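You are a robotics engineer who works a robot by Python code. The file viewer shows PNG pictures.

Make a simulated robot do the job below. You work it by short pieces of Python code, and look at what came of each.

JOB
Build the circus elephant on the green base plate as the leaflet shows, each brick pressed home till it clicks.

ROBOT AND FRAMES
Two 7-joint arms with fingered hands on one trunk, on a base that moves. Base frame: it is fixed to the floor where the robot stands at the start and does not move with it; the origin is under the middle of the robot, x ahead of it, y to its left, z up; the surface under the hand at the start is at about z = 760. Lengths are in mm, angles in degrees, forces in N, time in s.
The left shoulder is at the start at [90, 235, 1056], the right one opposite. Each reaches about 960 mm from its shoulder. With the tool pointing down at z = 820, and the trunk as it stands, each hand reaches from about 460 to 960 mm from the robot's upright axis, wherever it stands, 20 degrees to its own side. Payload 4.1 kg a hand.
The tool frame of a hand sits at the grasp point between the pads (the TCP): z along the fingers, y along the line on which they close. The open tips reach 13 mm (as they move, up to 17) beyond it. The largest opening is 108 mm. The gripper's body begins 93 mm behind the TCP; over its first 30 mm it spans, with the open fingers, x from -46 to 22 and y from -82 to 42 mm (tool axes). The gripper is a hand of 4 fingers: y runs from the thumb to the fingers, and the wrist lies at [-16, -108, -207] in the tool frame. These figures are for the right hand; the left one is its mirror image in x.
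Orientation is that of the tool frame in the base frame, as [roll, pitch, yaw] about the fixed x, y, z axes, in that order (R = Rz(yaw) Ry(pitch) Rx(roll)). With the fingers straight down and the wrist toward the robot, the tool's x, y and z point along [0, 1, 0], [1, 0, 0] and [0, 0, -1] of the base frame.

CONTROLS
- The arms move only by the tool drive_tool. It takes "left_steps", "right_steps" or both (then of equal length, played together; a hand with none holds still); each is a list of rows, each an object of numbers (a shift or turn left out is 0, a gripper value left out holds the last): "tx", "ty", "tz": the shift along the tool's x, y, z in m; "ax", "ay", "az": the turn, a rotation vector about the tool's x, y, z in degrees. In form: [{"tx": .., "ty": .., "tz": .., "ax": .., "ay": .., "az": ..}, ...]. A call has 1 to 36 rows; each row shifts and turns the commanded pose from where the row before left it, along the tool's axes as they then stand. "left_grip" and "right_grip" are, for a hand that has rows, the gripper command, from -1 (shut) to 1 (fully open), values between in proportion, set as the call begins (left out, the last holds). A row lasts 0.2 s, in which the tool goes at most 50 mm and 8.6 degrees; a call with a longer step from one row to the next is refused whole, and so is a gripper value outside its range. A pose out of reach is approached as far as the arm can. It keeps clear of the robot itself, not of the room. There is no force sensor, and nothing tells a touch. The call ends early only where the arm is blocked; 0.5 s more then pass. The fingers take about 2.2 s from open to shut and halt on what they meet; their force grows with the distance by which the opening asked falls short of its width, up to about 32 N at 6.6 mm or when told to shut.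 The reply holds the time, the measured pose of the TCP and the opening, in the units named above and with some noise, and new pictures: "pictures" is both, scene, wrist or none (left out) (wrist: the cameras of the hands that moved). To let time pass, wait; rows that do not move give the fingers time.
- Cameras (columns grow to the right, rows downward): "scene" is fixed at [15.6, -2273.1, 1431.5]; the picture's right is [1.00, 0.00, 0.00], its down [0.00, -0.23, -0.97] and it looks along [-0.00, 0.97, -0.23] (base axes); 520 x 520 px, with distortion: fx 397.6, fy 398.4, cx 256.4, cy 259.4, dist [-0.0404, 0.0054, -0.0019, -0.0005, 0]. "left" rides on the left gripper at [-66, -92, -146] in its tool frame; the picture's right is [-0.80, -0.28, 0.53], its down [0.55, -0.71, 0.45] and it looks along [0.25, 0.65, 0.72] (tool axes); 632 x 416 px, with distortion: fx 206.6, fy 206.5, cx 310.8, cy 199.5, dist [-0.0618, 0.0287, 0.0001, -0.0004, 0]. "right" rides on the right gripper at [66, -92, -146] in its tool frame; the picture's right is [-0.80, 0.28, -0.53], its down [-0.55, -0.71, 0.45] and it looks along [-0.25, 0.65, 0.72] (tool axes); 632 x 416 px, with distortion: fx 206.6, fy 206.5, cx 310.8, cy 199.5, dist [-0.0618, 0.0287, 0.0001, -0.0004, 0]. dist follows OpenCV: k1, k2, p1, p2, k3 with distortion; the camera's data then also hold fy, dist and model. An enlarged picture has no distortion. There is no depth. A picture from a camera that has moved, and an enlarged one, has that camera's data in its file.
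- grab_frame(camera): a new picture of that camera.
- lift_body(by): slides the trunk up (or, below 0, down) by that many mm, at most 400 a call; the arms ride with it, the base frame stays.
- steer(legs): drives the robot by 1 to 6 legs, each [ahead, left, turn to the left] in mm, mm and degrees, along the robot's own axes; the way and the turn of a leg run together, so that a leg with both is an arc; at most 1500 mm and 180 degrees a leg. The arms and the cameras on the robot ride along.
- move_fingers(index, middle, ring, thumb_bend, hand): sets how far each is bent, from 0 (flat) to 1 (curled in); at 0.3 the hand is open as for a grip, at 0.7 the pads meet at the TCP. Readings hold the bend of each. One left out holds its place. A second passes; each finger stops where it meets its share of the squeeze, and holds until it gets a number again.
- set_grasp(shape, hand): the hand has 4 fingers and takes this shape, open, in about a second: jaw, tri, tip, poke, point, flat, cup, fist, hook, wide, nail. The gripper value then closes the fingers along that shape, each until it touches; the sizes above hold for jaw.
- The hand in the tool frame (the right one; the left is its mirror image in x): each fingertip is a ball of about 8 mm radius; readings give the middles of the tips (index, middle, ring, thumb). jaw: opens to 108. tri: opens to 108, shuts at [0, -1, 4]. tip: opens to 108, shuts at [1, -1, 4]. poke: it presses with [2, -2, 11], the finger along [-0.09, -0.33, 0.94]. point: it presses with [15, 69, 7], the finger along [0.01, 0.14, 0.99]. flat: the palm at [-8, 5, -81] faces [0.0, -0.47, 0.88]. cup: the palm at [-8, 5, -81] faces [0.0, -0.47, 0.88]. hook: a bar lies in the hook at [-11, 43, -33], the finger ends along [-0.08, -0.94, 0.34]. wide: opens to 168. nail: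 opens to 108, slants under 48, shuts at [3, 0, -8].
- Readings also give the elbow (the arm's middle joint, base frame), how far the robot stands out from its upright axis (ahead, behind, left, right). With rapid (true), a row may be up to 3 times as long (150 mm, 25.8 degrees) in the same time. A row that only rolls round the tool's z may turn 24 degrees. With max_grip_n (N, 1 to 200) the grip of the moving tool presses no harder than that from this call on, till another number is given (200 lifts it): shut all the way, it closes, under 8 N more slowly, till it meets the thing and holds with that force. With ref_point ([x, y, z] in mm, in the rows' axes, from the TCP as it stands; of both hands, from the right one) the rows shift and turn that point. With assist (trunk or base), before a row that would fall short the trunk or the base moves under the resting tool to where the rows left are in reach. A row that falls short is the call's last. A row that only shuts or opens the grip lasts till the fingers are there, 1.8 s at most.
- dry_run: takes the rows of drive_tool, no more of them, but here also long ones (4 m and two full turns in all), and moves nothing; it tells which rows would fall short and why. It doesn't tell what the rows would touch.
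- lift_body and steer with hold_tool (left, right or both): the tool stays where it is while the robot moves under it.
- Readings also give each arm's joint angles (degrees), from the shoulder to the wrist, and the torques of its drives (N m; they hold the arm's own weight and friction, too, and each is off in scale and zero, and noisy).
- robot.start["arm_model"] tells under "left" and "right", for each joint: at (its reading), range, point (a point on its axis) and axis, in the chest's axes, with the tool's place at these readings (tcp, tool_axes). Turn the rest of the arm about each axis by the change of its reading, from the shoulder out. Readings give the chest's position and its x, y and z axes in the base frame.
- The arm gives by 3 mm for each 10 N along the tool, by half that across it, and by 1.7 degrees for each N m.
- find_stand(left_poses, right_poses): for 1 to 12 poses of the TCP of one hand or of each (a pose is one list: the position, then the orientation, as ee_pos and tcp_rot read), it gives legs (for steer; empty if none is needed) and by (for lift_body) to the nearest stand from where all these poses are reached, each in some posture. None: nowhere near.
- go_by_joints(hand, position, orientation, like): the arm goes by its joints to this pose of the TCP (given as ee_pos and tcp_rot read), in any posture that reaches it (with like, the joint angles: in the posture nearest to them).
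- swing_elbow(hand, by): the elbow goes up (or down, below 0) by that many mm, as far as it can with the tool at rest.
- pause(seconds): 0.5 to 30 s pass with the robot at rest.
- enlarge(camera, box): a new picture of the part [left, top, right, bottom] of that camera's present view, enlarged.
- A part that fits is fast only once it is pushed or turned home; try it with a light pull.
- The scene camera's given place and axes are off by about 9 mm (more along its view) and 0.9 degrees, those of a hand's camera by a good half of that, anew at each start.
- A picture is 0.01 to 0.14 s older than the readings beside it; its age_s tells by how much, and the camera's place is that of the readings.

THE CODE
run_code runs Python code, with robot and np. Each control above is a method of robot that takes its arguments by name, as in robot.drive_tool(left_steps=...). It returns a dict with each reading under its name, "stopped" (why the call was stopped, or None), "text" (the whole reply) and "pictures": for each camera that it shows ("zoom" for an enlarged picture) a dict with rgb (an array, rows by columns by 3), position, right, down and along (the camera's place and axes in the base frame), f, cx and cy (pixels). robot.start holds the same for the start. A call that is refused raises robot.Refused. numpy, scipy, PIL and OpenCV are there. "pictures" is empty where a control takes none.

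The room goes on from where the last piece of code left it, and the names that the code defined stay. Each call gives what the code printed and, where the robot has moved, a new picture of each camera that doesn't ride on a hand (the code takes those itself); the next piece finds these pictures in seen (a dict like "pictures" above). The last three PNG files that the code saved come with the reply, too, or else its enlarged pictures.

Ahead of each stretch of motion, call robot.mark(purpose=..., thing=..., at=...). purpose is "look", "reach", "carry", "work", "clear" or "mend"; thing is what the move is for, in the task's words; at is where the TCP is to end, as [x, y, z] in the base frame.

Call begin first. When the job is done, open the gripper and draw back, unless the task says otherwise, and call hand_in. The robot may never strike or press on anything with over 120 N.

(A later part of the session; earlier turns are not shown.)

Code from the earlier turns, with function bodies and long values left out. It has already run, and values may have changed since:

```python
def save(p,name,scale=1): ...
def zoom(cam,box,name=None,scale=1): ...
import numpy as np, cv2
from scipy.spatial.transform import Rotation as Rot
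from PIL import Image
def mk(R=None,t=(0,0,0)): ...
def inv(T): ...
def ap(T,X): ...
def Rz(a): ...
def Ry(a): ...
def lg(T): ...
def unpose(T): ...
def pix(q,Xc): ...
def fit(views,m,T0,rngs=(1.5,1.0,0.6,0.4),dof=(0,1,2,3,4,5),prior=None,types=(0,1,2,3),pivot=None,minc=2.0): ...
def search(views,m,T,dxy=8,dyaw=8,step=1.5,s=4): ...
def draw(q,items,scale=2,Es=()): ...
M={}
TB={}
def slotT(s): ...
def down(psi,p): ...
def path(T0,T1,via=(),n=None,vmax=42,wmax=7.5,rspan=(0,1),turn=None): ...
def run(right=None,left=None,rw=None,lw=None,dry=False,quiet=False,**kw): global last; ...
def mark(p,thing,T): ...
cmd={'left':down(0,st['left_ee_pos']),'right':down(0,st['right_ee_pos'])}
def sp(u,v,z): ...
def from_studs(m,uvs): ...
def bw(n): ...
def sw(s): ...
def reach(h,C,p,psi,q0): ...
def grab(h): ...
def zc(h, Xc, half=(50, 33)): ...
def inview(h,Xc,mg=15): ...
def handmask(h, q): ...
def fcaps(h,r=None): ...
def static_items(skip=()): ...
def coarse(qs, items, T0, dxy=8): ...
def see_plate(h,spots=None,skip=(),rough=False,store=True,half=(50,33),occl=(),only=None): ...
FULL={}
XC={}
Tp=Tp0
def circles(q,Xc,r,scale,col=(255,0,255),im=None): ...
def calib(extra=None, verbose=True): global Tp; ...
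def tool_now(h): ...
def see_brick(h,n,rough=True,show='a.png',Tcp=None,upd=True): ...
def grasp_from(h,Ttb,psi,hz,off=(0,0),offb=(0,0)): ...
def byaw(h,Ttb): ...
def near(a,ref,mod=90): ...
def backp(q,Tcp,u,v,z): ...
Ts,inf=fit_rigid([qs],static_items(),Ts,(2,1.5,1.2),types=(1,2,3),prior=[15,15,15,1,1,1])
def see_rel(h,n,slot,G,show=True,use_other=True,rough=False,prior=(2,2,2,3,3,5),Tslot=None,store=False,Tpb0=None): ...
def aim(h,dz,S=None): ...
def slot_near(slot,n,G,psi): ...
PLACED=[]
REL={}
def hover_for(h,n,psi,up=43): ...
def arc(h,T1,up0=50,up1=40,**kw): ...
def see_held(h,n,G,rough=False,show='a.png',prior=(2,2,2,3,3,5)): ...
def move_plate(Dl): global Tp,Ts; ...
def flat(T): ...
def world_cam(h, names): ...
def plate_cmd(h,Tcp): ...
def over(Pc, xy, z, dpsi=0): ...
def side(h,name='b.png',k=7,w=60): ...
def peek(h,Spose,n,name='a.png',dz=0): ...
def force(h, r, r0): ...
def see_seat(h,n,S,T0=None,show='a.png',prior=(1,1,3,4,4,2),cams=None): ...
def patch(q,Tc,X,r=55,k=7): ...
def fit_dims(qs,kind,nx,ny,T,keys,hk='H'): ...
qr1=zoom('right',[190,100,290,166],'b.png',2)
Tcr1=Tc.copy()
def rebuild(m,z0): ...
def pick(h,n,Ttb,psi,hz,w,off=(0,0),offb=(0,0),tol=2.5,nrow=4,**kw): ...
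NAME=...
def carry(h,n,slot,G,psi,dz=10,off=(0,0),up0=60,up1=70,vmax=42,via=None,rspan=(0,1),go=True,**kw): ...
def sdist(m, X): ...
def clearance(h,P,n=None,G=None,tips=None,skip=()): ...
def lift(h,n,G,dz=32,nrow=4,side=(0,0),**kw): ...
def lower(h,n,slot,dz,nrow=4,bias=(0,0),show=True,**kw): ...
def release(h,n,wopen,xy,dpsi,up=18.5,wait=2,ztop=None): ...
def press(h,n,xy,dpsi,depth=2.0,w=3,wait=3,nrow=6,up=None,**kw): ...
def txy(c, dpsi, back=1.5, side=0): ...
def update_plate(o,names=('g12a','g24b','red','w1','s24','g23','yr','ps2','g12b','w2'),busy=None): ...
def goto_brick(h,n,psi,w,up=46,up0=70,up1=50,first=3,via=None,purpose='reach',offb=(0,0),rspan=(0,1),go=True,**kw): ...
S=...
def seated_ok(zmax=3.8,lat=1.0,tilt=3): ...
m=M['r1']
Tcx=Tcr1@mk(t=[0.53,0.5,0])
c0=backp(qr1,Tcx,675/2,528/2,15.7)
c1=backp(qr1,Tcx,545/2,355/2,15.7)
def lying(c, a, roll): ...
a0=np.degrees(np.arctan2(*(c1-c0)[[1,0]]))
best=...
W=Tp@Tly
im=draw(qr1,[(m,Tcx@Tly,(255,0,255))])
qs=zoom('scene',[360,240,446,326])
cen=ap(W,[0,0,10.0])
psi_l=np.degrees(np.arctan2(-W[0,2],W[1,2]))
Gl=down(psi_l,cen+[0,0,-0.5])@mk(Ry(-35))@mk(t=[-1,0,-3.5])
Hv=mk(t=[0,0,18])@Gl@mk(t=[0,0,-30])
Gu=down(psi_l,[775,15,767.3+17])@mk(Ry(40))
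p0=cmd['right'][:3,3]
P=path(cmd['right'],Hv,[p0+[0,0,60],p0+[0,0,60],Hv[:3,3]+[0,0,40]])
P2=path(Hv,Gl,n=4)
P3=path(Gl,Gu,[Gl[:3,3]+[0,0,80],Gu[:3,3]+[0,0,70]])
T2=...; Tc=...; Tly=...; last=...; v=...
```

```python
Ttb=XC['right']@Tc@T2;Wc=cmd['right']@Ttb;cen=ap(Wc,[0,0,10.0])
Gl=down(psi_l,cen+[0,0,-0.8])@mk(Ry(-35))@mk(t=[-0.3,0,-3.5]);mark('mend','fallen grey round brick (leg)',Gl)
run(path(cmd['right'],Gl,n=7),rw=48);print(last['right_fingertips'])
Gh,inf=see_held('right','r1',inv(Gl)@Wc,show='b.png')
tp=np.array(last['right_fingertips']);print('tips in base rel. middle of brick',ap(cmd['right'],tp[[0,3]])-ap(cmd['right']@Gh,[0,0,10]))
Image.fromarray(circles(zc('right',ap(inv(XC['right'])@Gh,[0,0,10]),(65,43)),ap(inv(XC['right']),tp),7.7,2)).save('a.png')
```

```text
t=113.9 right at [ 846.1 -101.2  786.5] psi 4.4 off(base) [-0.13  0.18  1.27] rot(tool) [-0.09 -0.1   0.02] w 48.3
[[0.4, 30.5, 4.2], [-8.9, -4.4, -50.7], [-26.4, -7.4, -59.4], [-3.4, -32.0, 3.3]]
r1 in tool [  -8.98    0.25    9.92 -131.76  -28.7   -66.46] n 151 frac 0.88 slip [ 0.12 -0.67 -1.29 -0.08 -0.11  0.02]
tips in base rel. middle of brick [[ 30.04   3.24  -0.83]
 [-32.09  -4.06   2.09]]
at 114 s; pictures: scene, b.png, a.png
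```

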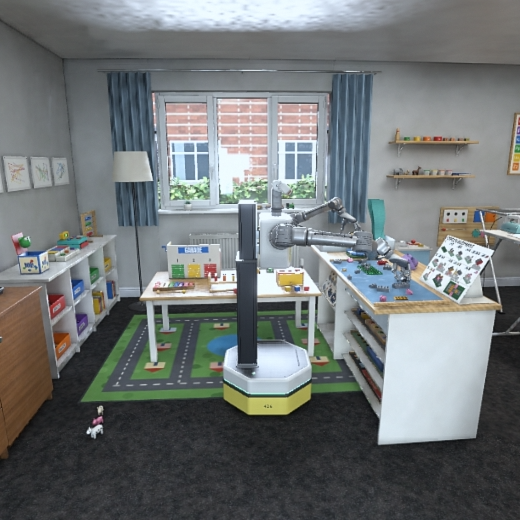

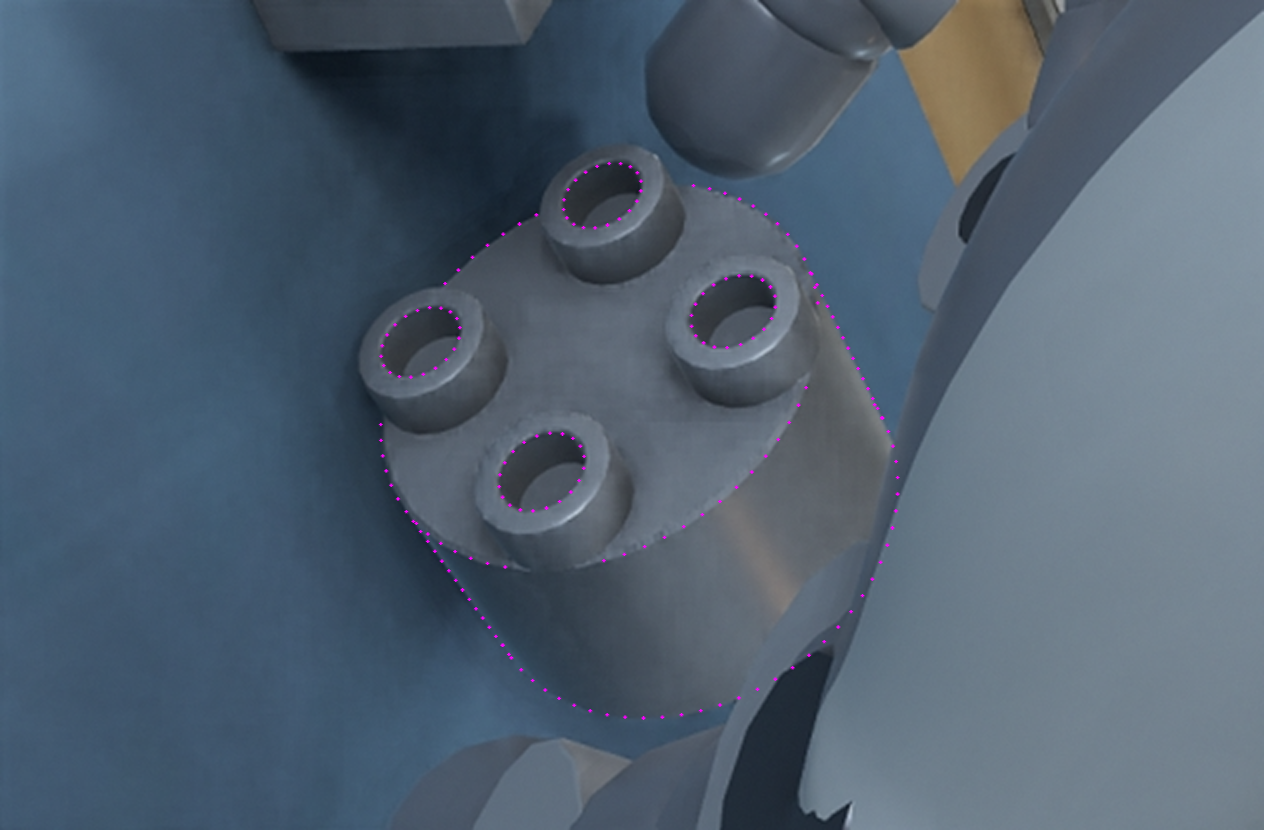

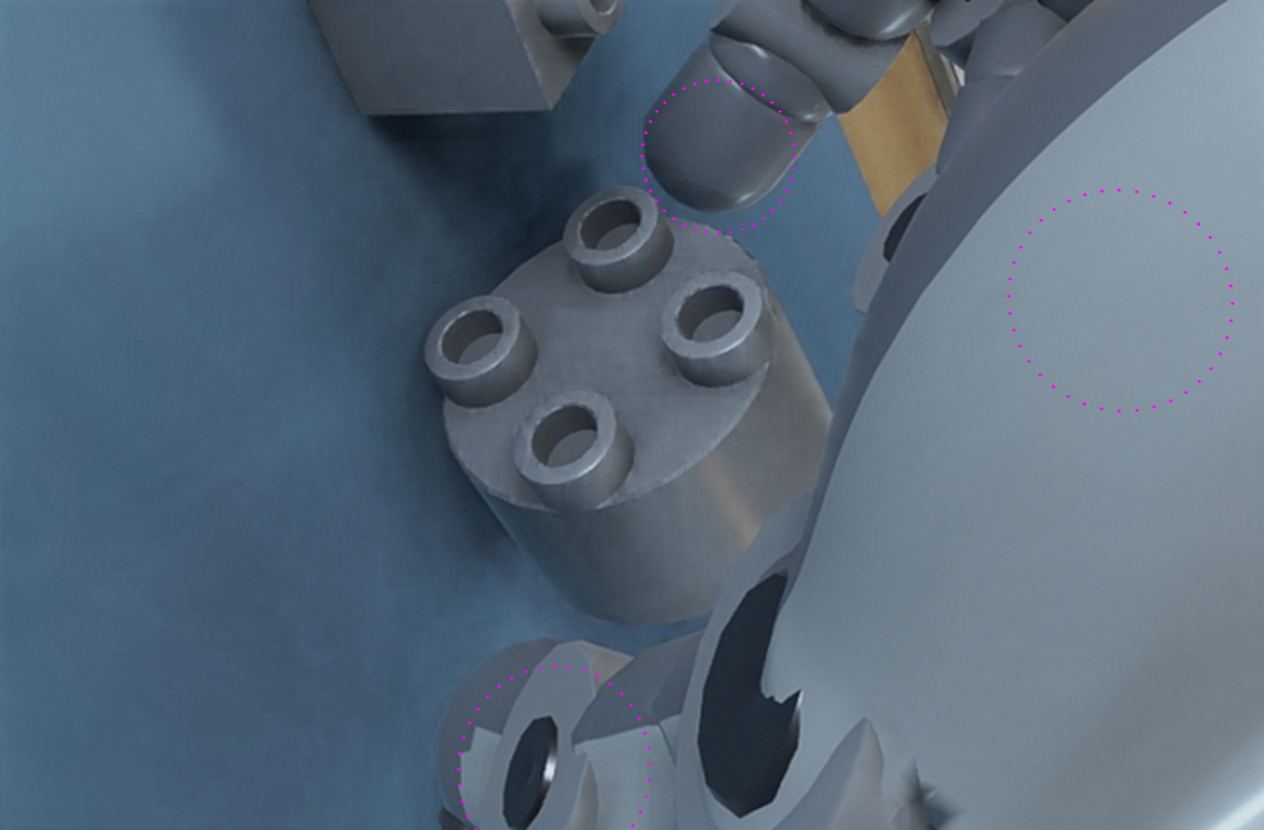

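```python
run([cmd['right']]*6,rw=22,max_grip_n=6);print(last['right_fingertips'])
Gh,inf=see_held('right','r1',Gh,rough=True,show='b.png',prior=(3,3,3,5,5,10))
if inf['frac']>.5:
    A=mk(t=[-4,0,30])@cmd['right'];run(path(cmd['right'],A,n=4));print(last['right_fingertips'])
    Gh,inf=see_held('right','r1',Gh,rough=True,prior=(3,3,3,5,5,10));print('middle',ap(Gh,[0,0,10]),'axis',Gh[:3,2])
```

```text
t=116.0 right at [ 845.9 -100.3  788.8] psi 4.4 off(base) [-0.33  1.08  3.57] rot(tool) [-0.23 -0.1   0.1 ] w 25.0
[[0.9, 18.1, 4.1], [-8.5, -3.0, -56.9], [-26.2, -8.3, -65.1], [-1.1, -19.5, 2.1]]
r1 in tool [  -7.63    0.33   13.05 -129.95  -25.67  -68.91] n 132 frac 0.96 slip [ 1.92 -2.73 -0.73  0.69 -0.33  3.72]
t=117.3 right at [ 840.8 -101.6  815.8] psi 4.4 off(base) [-1.43 -0.22  0.57] rot(tool) [-0.09 -0.    0.02] w 21.3
[[0.9, 18.1, 4.1], [-9.0, -4.1, -55.0], [-26.8, -7.0, -63.0], [-1.3, -20.3, 3.0]]
r1 in tool [  -4.55    3.24   15.39 -131.26  -26.43  -68.94] n 20 frac 0.14 slip [-0.44 -4.67  1.2  -1.33  0.51 -0.56]
middle [3.52 3.2  9.48] axis [ 0.81 -0.   -0.59]
at 117 s; pictures: scene, b.png, a.png
```

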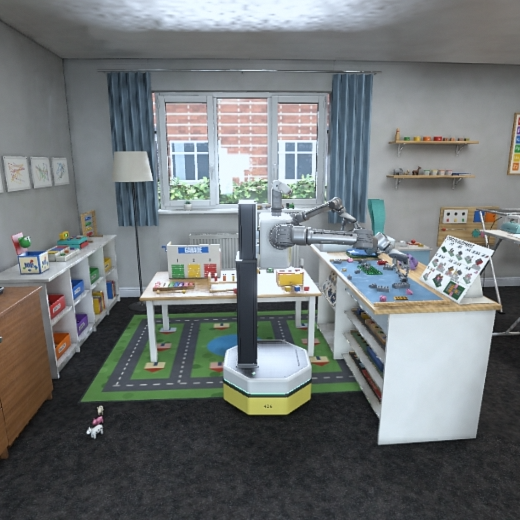

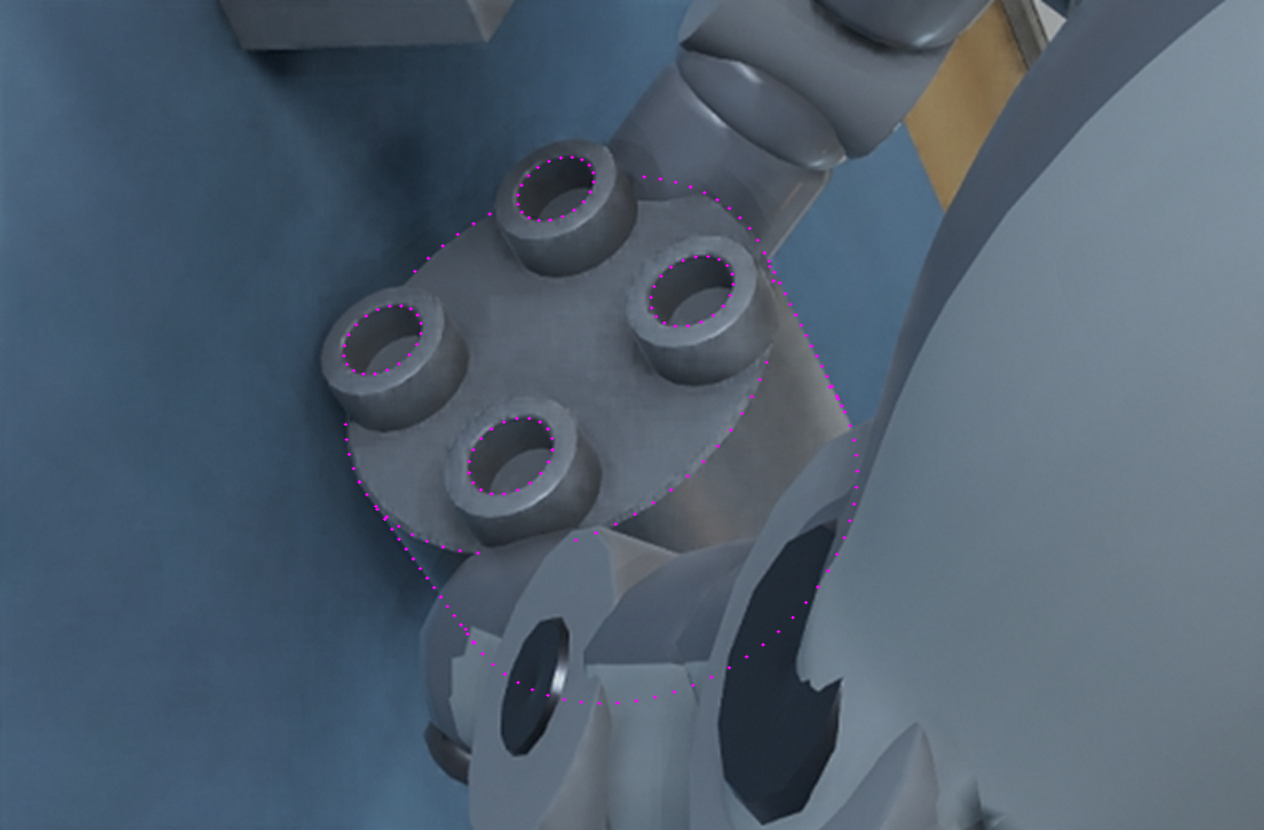

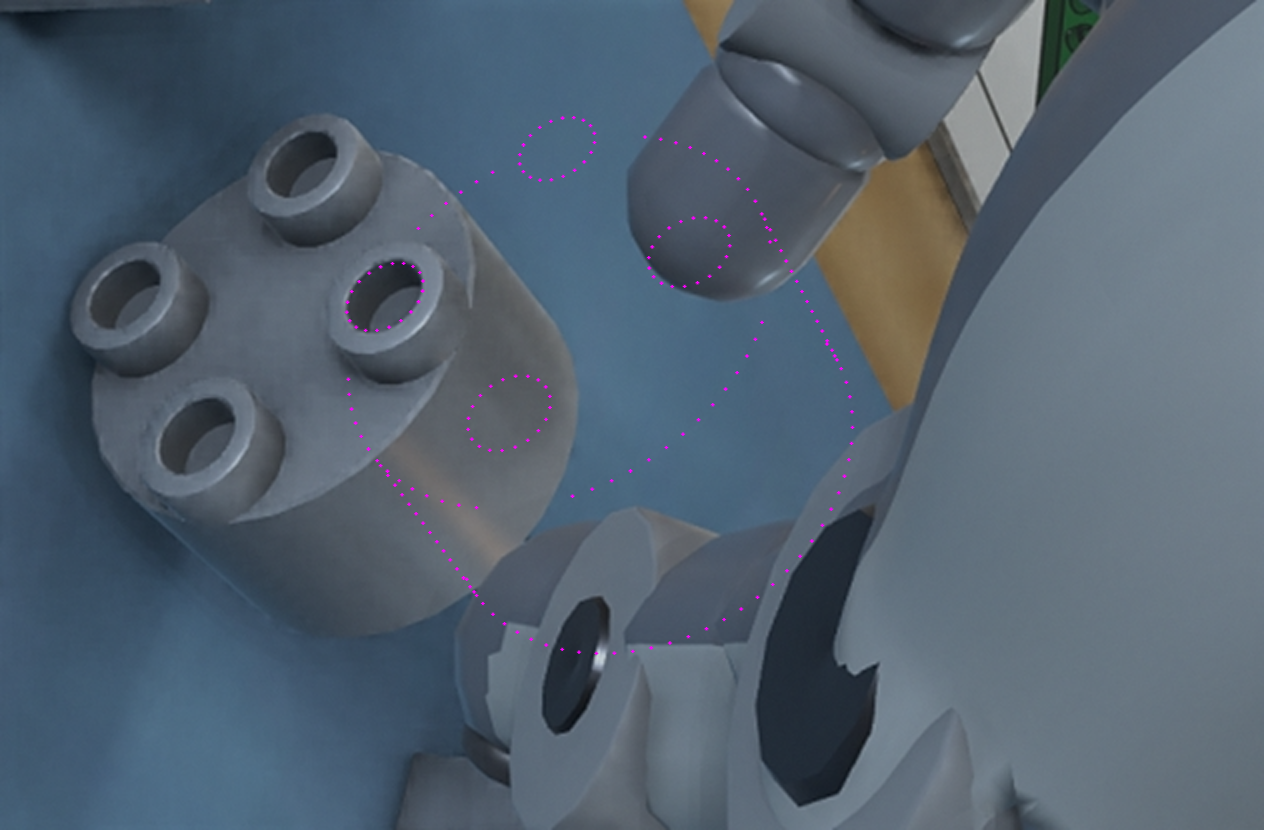

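```python
grab('right');Tc=inv(tool_now('right')@XC['right'])@Tp
q=handmask('right',zc('right',ap(Tc@T2,[0,0,10])));v=[dict(q=q,Tc=Tc,caps=fcaps('right'))]
T1,s=search(v,m,T2,6,20);T3,inf=fit(v,m,T1,(2,1.2,.7,.4),prior=[2,2,2,3,3,10]);print(lg(inv(T2)@T3),inf['n'],inf['frac'])
Image.fromarray(draw(q,[(m,Tc@T3,(255,0,255))])).save('b.png')
Ttb=XC['right']@Tc@T3;Wc=cmd['right']@Ttb;cen=ap(Wc,[0,0,10.0]);print(cen,Wc[:3,2],ap(T3,[0,0,10]));psi_l=np.degrees(np.arctan2(-Wc[0,2],Wc[1,2]))
if inf['frac']>.6:
    Gl=down(psi_l,cen+[0,0,-5.0])@mk(Ry(-35))@mk(t=[0.0,0,-3.5]);mark('mend','fallen grey round brick (leg)',Gl)
    run([cmd['right']]*2+path(cmd['right'],Gl,n=5),rw=48);print(last['right_fingertips'])
    Gh,inf=see_held('right','r1',inv(Gl)@Wc,show=None)
    tp=np.array(last['right_fingertips']);print('tips in base rel. middle of brick',ap(cmd['right'],tp[[0,3]])-ap(cmd['right']@Gh,[0,0,10]))
    side('right','a.png',k=8,w=50)
```

```text
[ 0.41  0.85  0.33 -3.64  4.44 -7.1 ] 171 0.9047619047619048
[ 844.97 -104.25  782.55] [-0.17  0.99  0.01] [283.41  87.73  16.23]
t=119.8 right at [ 844.3 -102.   779.7] psi 9.7 off(base) [-0.33  0.27 -0.72] rot(tool) [ 0.27 -0.   -0.04] w 48.4
[[0.0, 30.9, 3.9], [-8.6, -4.2, -51.2], [-27.0, -8.4, -59.6], [-2.9, -32.4, 3.6]]
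r1 in tool [ -11.28    0.26    5.28 -134.87  -34.51  -60.85] n 133 frac 0.86 slip [-0.26 -0.11 -0.26 -0.17  0.13 -0.33]
tips in base rel. middle of brick [[ 30.22   5.28  -5.43]
 [-31.77  -7.73  -3.52]]
at 120 s; pictures: scene, b.png, a.png
```

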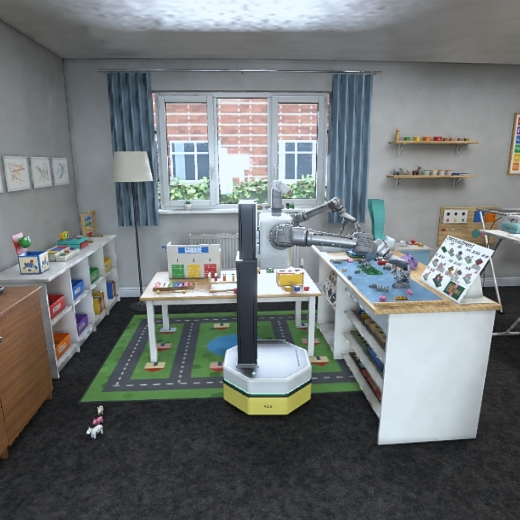

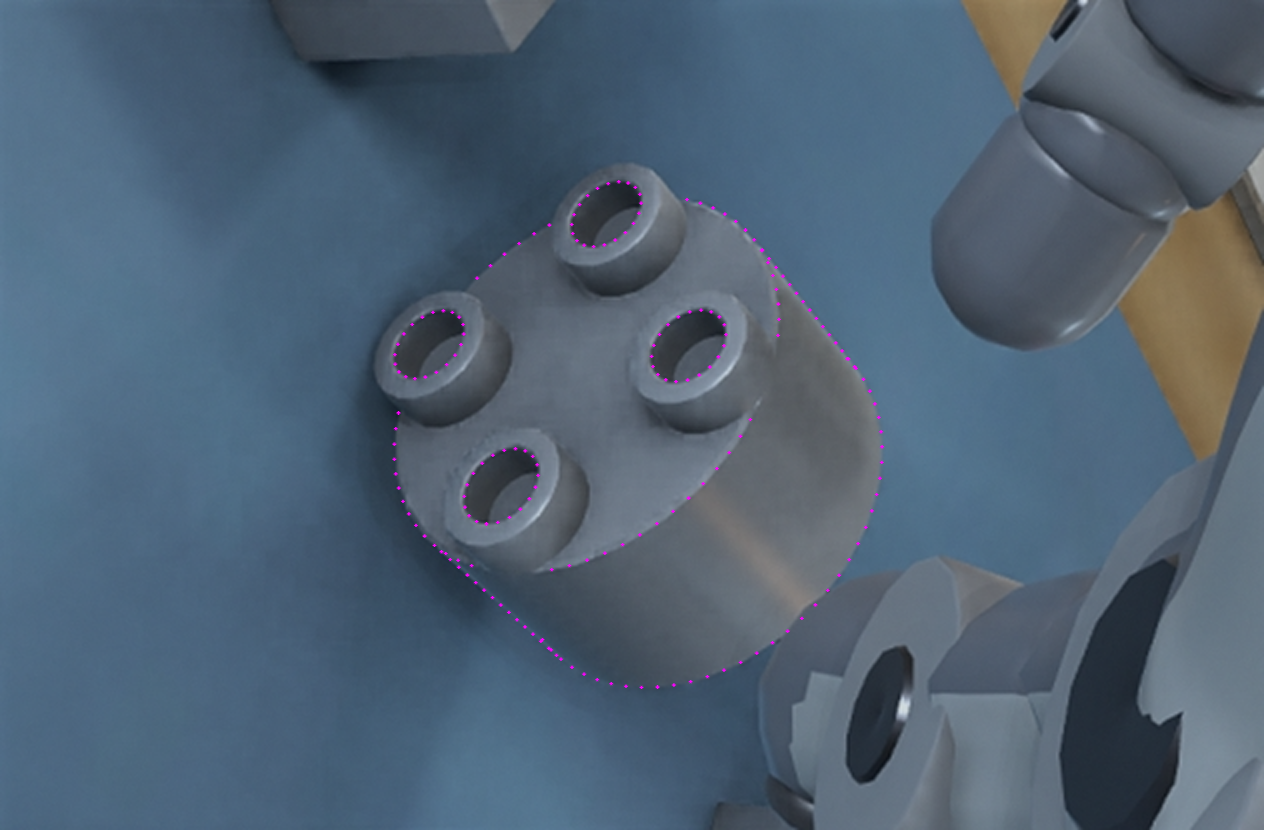

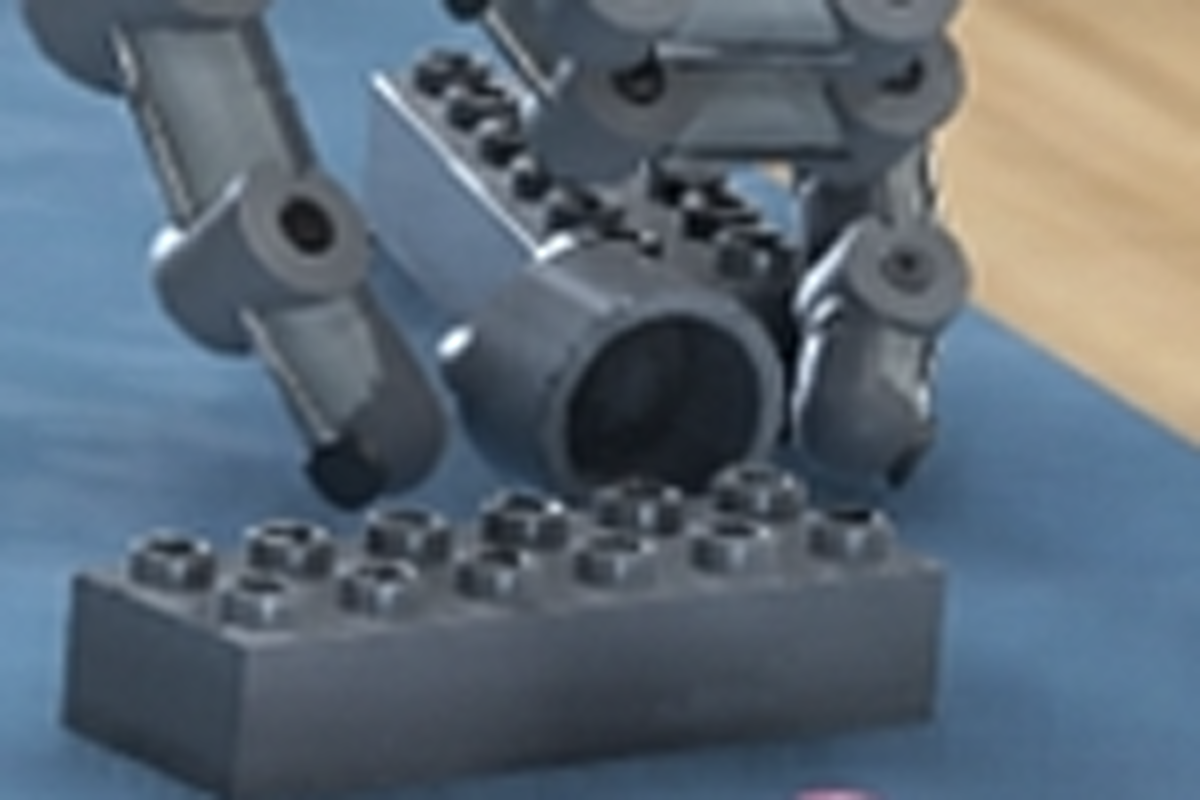

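```python
run([cmd['right']]*6,rw=20,max_grip_n=6);print(last['right_fingertips'])
Gh,inf=see_held('right','r1',Gh,rough=True,show='b.png',prior=(3,3,3,5,5,10));print('middle',ap(Gh,[0,0,10]),'axis',Gh[:3,2])
if inf['frac']>.5:
    A=mk(t=[-2,0,14])@cmd['right'];run(path(cmd['right'],A,n=3));print(last['right_fingertips'])
    Gh,inf=see_held('right','r1',Gh,rough=True,prior=(3,3,3,5,5,10));print('middle',ap(Gh,[0,0,10]),'axis',Gh[:3,2])
```

```text
t=121.9 right at [ 844.3 -102.1  779.7] psi 9.7 off(base) [-0.33  0.17 -0.72] rot(tool) [ 0.27 -0.   -0.04] w 20.6
[[0.2, 17.3, 3.9], [-9.4, -2.9, -63.0], [-27.3, -5.4, -69.8], [-1.0, -19.4, 2.7]]
r1 in tool [ -11.53    0.95    5.04 -131.16  -30.28  -67.94] n 101 frac 0.92 slip [-0.73 -0.23 -0.07 -0.1   1.49  7.18]
middle [-3.31  0.7  -0.64] axis [ 0.82 -0.02 -0.57]
t=123.2 right at [ 841.4 -102.5  794.3] psi 9.8 off(base) [-1.23 -0.23 -0.12] rot(tool) [ 0.17 -0.   -0.04] w 20.8
[[0.8, 17.3, 3.5], [-9.2, -3.4, -60.1], [-27.5, -5.9, -66.1], [-1.3, -20.2, 3.5]]
r1 in tool [ -11.53    1.15    4.88 -130.95  -29.59  -68.79] n 97 frac 0.87 slip [-0.24 -0.02  0.09 -0.21  0.1   1.  ]
middle [-3.32  0.87 -0.82] axis [ 0.82 -0.03 -0.57]
at 123 s; pictures: scene, b.png, a.png
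```

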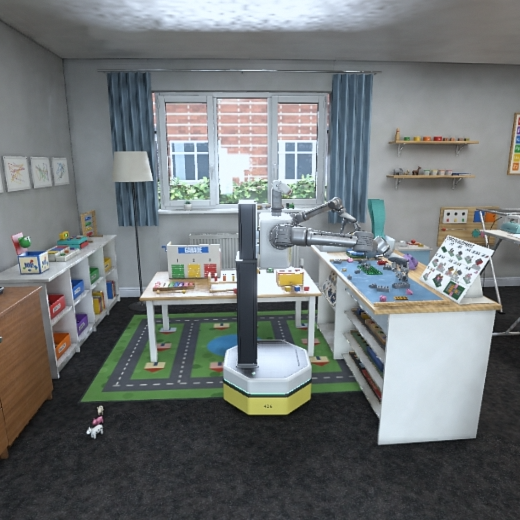

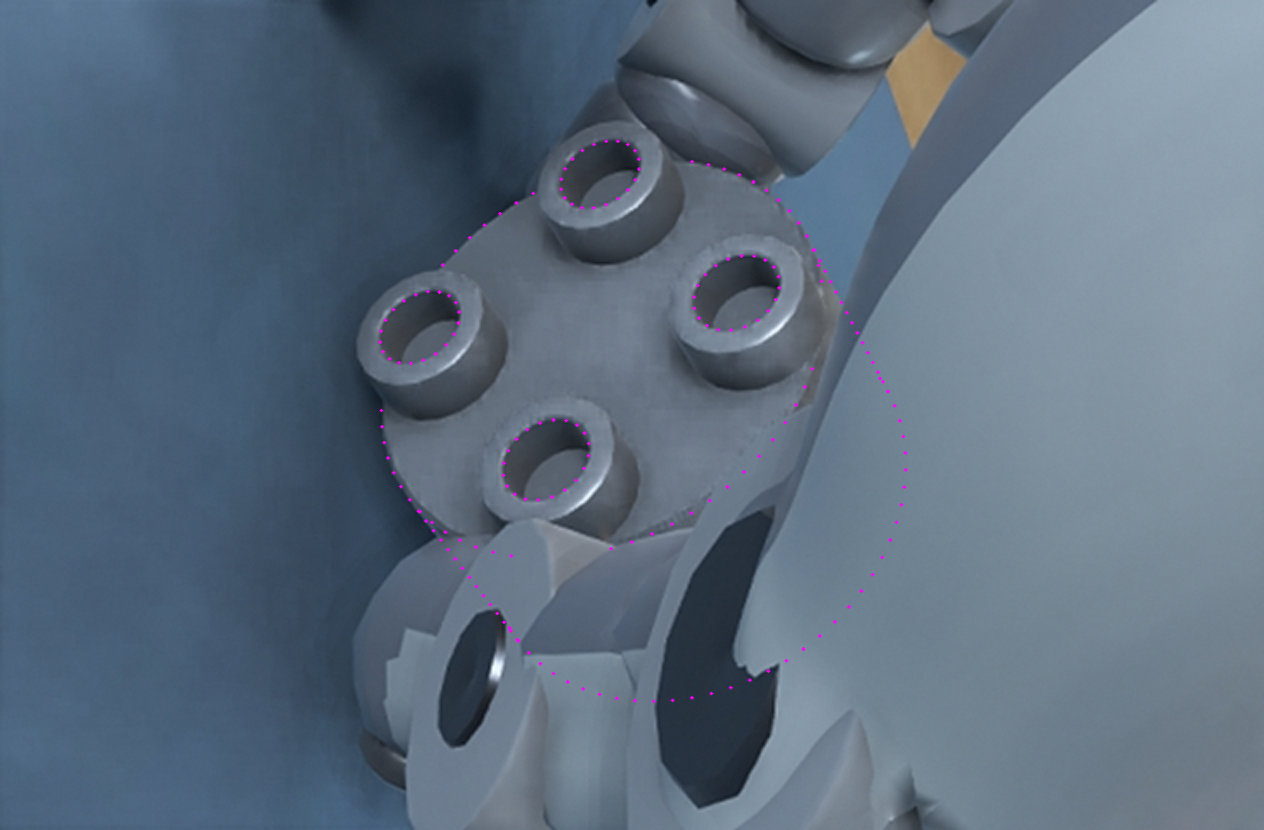

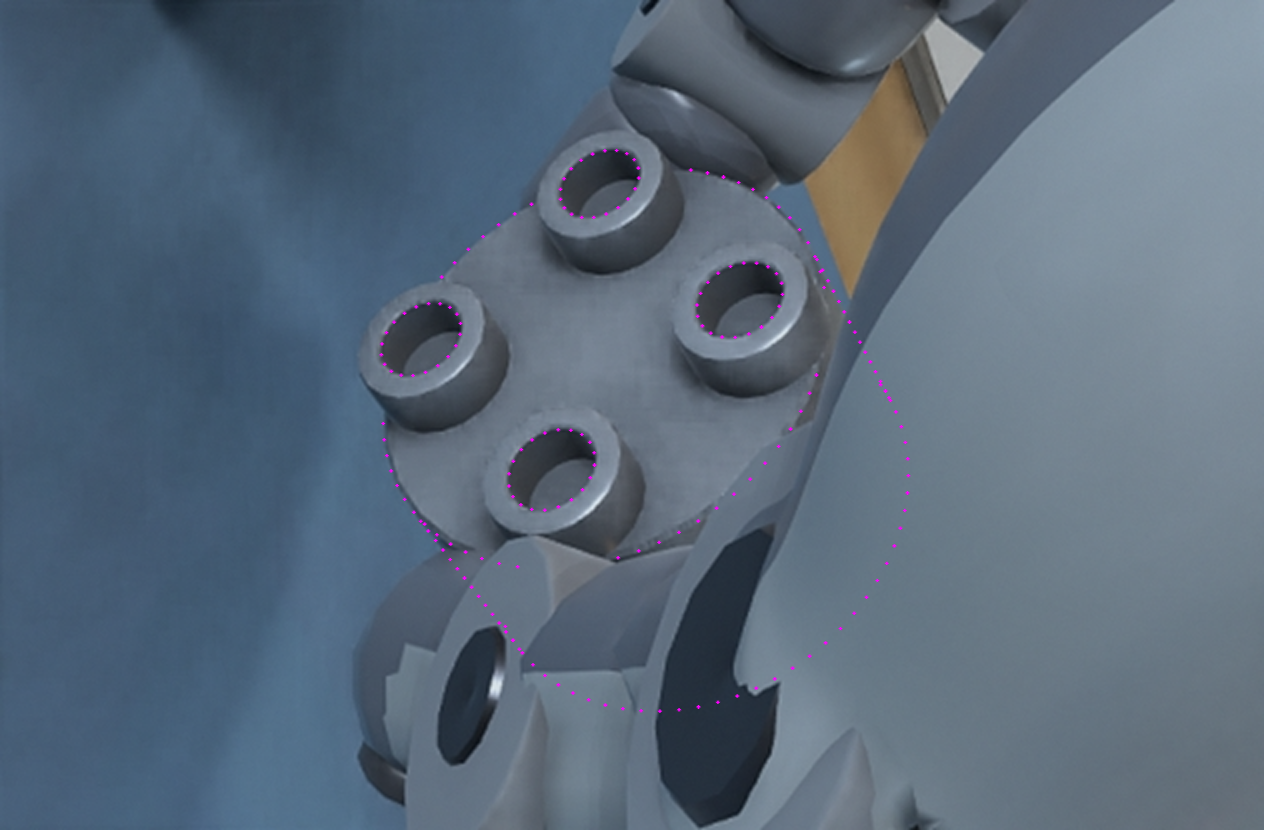

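```python
Gu=down(15,[778,15,790])@mk(Ry(43));X=ap(Gu@Gh,m.pts[m.typ==2]);Gu[2,3]+=Tp[2,3]+1.2-X[:,2].min()
print(unpose(Gu),'axis',(Gu@Gh)[:3,2],'tips',ap(Gu,last['right_fingertips'])[:,2]-Tp[2,3],'knuckles',ap(Gu,[[-35,20,-42],[-51,0,-93],[-16,-108,-207]])[:,2]-Tp[2,3])
p0=cmd['right'][:3,3];P=path(cmd['right'],Gu,[p0+[-10,0,50],Gu[:3,3]+[0,0,70],Gu[:3,3]+[0,0,30]],rspan=(0,.9));print(len(P),run(P,dry=True)[:22],clearance('right',P,'r1',Gh))
mark('mend','fallen grey round brick (leg): set it upright',Gu)
run(P);print(last['right_fingertips'])
Gh,inf=see_held('right','r1',Gh,rough=True,prior=(3,3,3,5,5,10));Wb=inv(Tp)@tool_now('right')@Gh;print('axis',Wb[:3,2],'lowest',ap(Wb,m.pts[m.typ==2])[:,2].min());side('right',k=6,w=70)
```

```text
[778.   15.  782.7 180.  -43.  105. ] axis [-0.08  0.2   0.98] tips [13.2  52.9  44.8  11.77] knuckles [ 22.06  48.45 155.69]
13 every row is in reach
 b26a:21 b26a:21 tip-b26a:23 tip-b26a:25 - - - - - - - - -
t=126.4 right at [777.2  14.  782.8] psi 15.0 off(base) [-0.8 -1.   0.1] rot(tool) [0.3  0.2  0.22] w 20.5
[[-0.4, 16.9, 4.1], [-9.8, -3.6, -56.2], [-27.3, -5.9, -64.6], [-1.3, -20.2, 3.5]]
r1 in tool [ -11.77    0.91    4.79 -131.08  -30.17  -68.08] n 93 frac 0.82 slip [ 0.08  0.32 -0.14  0.22 -0.08 -0.84]
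axis [-0.21 -0.05  0.98] lowest 1.020872191429326
at 126 s; pictures: scene, a.png, b.png
```

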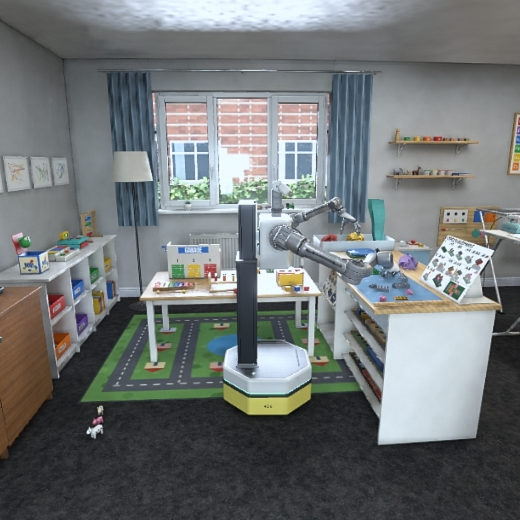

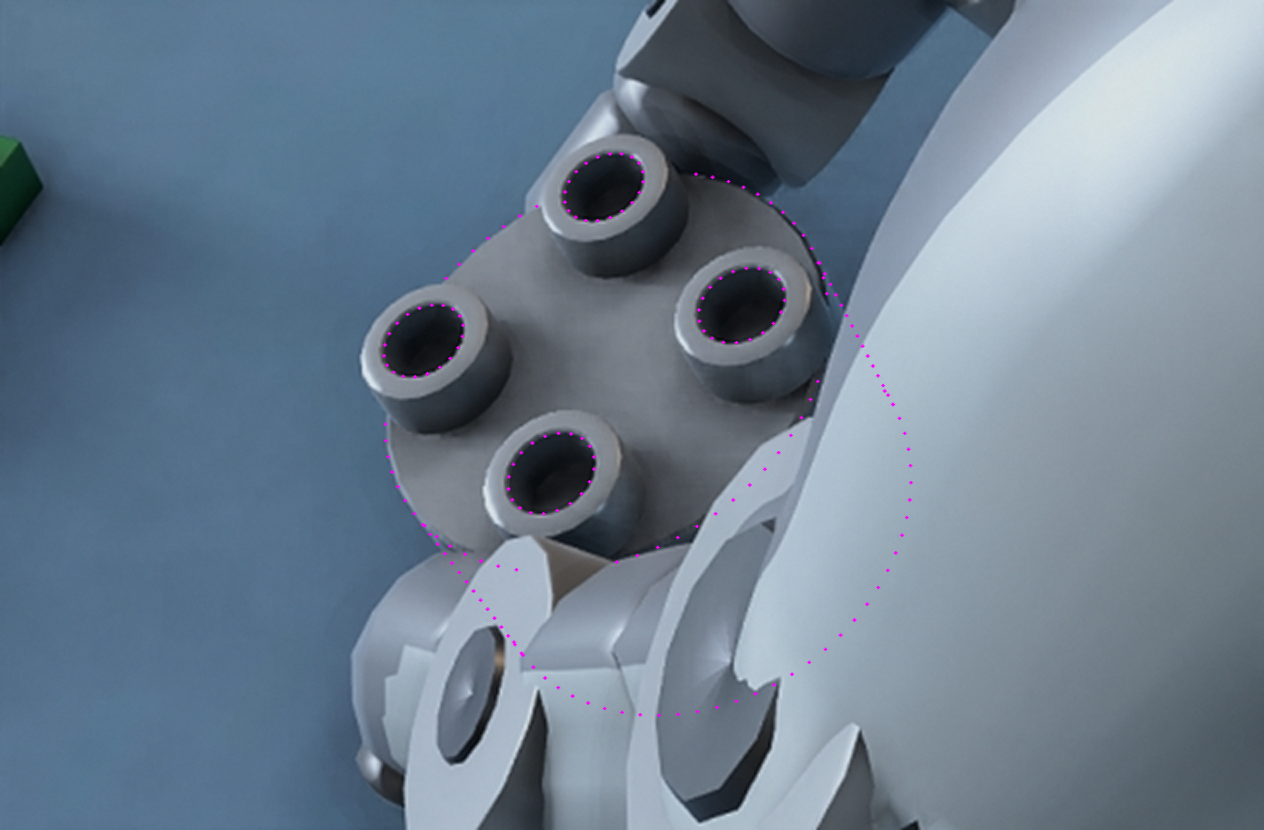

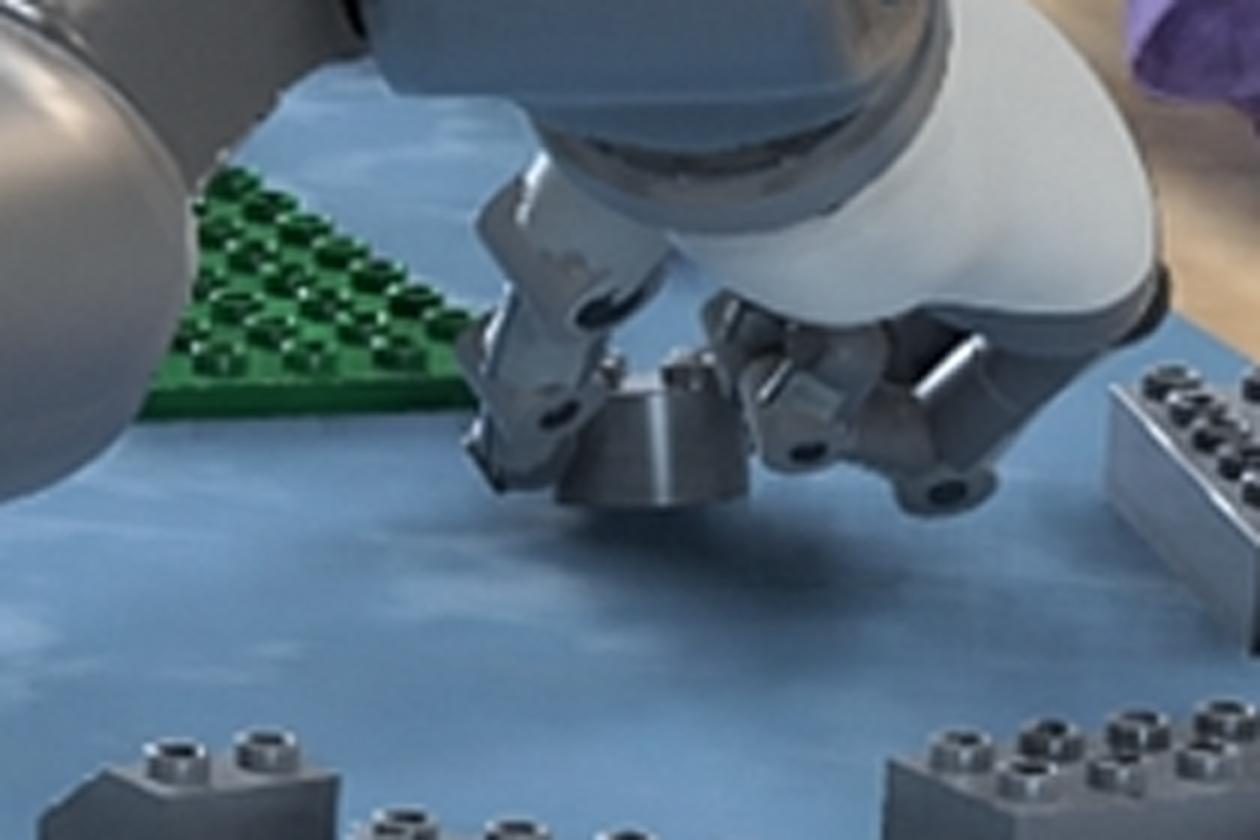

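```python
ax_=Wb[:3,2];rv=np.cross(ax_,[0,0,1]);Wu=mk(Rot.from_rotvec(rv/np.linalg.norm(rv)*np.arccos(ax_[2])).as_matrix()@Wb[:3,:3],Wb[:3,3]);TB['r1']=flat(Wu)
a=unpose(Tp@TB['r1'])[5];psi=near(a,70);print(a,psi)
Hv=hover_for('right','r1',psi,46);p0=cmd['right'][:3,3]
mark('mend','fallen grey round brick (leg): let go and grip anew',Hv)
P=[cmd['right']]*4+path(cmd['right'],Hv,[p0+[0,0,40]],rspan=(.25,1));print(len(P),run(P,dry=True)[:22])
run(P,rw=56)
last=robot.set_grasp(shape='tri',hand='right')
Ttb=see_brick('right','r1');print(unpose(Ttb))
Tl=update_plate('left')
```

```text
158.59369162386798 68.59369162386798
16 every row is in reach

t=131.7 right at [777.8   9.1 813.1] psi 68.7 off(base) [-1.22 -0.28 -0.22] rot(tool) [-0.1   0.2  -0.11] w 57.9
r1 n 176 rms 0.38 frac 0.93 vs predicted [ 2.3   0.45 -0.64  0.04  0.    0.39] sd [0.14 0.21 0.42 0.17 0.17 0.37]
[   1.45    0.72   46.03 -179.92   -0.27   -0.37]
world left 1062 0.75 [-0.36  0.94 -1.54  0.15  0.12  0.1 ]
plate n 2664 0.95
plate moved [-0.27 -0.14  0.    0.    0.   -0.04] ; from its start [  9.23 -21.59] 0.9 deg
at 133 s; pictures: scene, a.png
```

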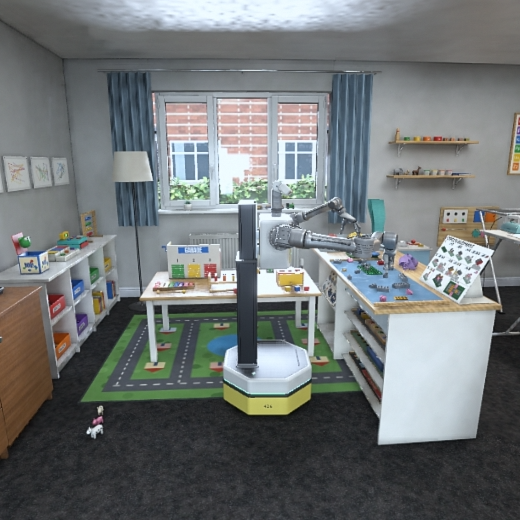

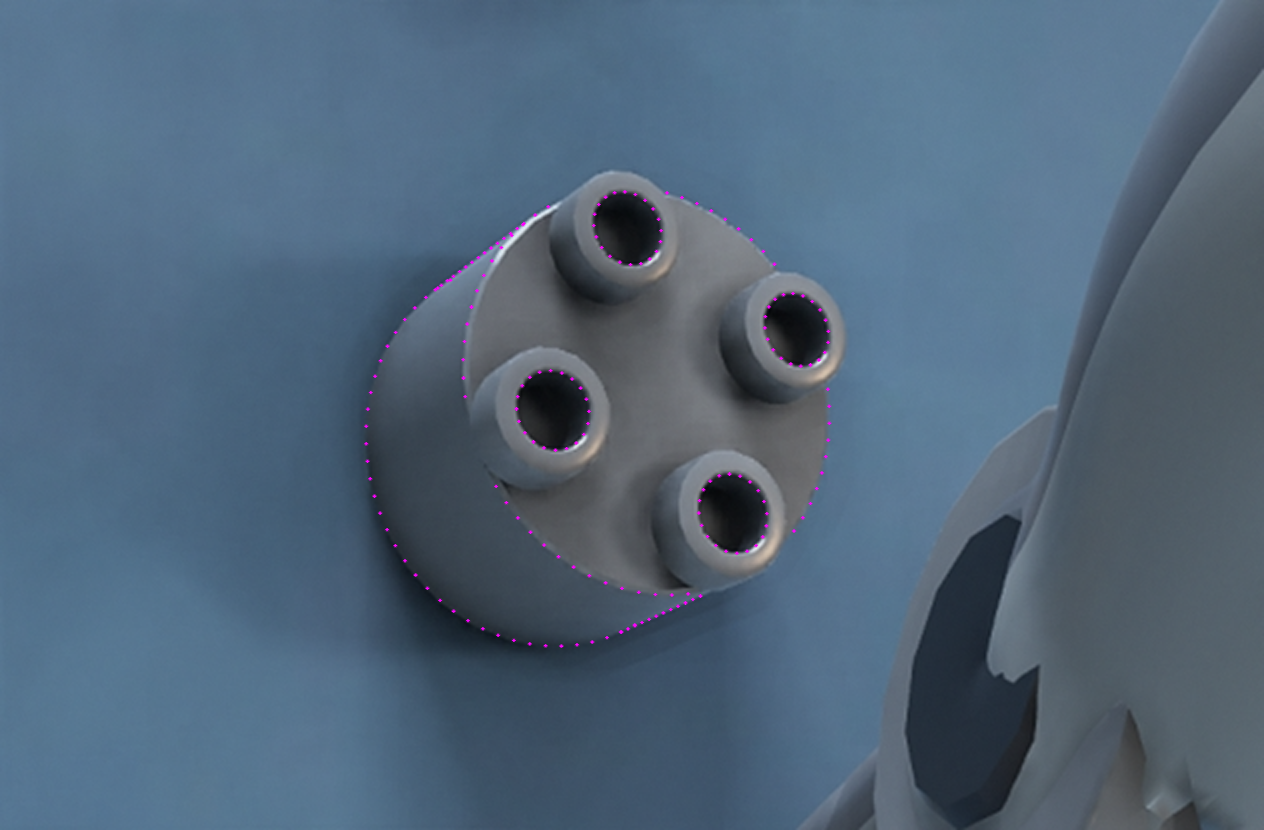

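```python
def pick(h,n,Ttb,psi,hz,w,off=(0,0),offb=(0,0),tol=2.5,nrow=4,wopen=None,wait=0,nclose=1,**kw):
    G=grasp_from(h,Ttb,psi,hz,off=off,offb=offb);TB[n]=inv(Tp)@tool_now(h)@Ttb;want=inv(G)@cmd[h]@Ttb
    mark('reach',NAME[n],G)
    run(**{h:[cmd[h]]*wait+path(cmd[h],G,n=nrow)},**({h[0]+'w':wopen,'max_grip_n':30} if wopen else {}))
    Ttb=see_brick(h,n,show='b.png');e=Ttb[:3,3]-want[:3,3];print('brick in tool',unpose(Ttb),'off',e,last[h+'_fingertips'])
    if np.hypot(e[0],e[1])>tol or abs(e[2])>2: print('NOT CLOSED');return Ttb,False
    run(**{h:[cmd[h]]*nclose,h[0]+'w':w},**kw);print(last[h+'_fingertips'])
    G2,inf=see_held(h,n,Ttb,rough=True,prior=(4,4,1.5,2,2,5));return G2,inf['frac']>0.5
Gh,ok=pick('right','r1',Ttb,near(byaw('right',Ttb),69),17,21,off=(-0.3,-0.5),nrow=6,wait=1,wopen=48,max_grip_n=7)
if ok: Gh,ok=lift('right','r1',Gh,dz=26)
if ok: S,ok=carry('right','r1','legC',Gh,96,dz=7,off=(0,2.5),via=[cmd['right'][:3,3]+[0,30,25],(Tp@slotT('legC'))[:3,3]+[5,0,75],(Tp@slotT('legC'))[:3,3]+[5,0,55]],vmax=35)
if ok: T,Gh=see_rel('right','r1','legC',Gh,Tslot=S,rough=True,store=True)
```

```text
t=135.5 right at [775.7  10.6 785.5] psi 69.2 off(base) [-2.33  0.6   1.21] rot(tool) [-0.2   0.3  -0.24] w 46.6
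r1 n 158 rms 0.39 frac 0.92 vs predicted [ 0.63 -0.68  0.9   0.04 -0.01 -0.06] sd [0.13 0.21 0.34 0.17 0.16 0.37]
brick in tool [  -0.35    0.82   17.52 -179.8    -0.31    0.24] off [-0.65  0.32  0.52] [[8.6, 31.7, 3.5], [-10.0, 32.1, 4.2], [-26.8, -8.2, -59.2], [-3.4, -32.8, 3.0]]
t=136.8 right at [776.6  11.3 786. ] psi 69.1 off(base) [-1.43  1.3   1.71] rot(tool) [-0.3   0.2  -0.14] w 24.2
[[9.8, 18.2, 3.6], [-10.3, 18.6, 4.0], [-27.2, -8.3, -60.0], [-1.3, -21.2, 2.8]]
r1 in tool [  -0.13    1.02   18.31 -179.55   -0.25   -0.71] n 90 frac 0.89 slip [ 0.22 -0.2  -0.78  0.24 -0.06  0.95]
t=138.1 right at [776.9  10.2 810. ] psi 69.2 off(base) [-1.13  0.2  -0.29] rot(tool) [-0.3   0.3  -0.24] w 19.3
[[9.5, 15.8, 3.9], [-8.9, 16.1, 4.0], [-27.2, -7.1, -65.9], [-0.4, -15.4, 2.5]]
r1 in tool [ -0.85   1.51  18.12 179.78  -0.99   0.21] n 23 frac 0.32 slip [-0.73 -0.49  0.18 -0.66  0.74 -0.92]
at 138 s; pictures: scene, b.png, a.png
```

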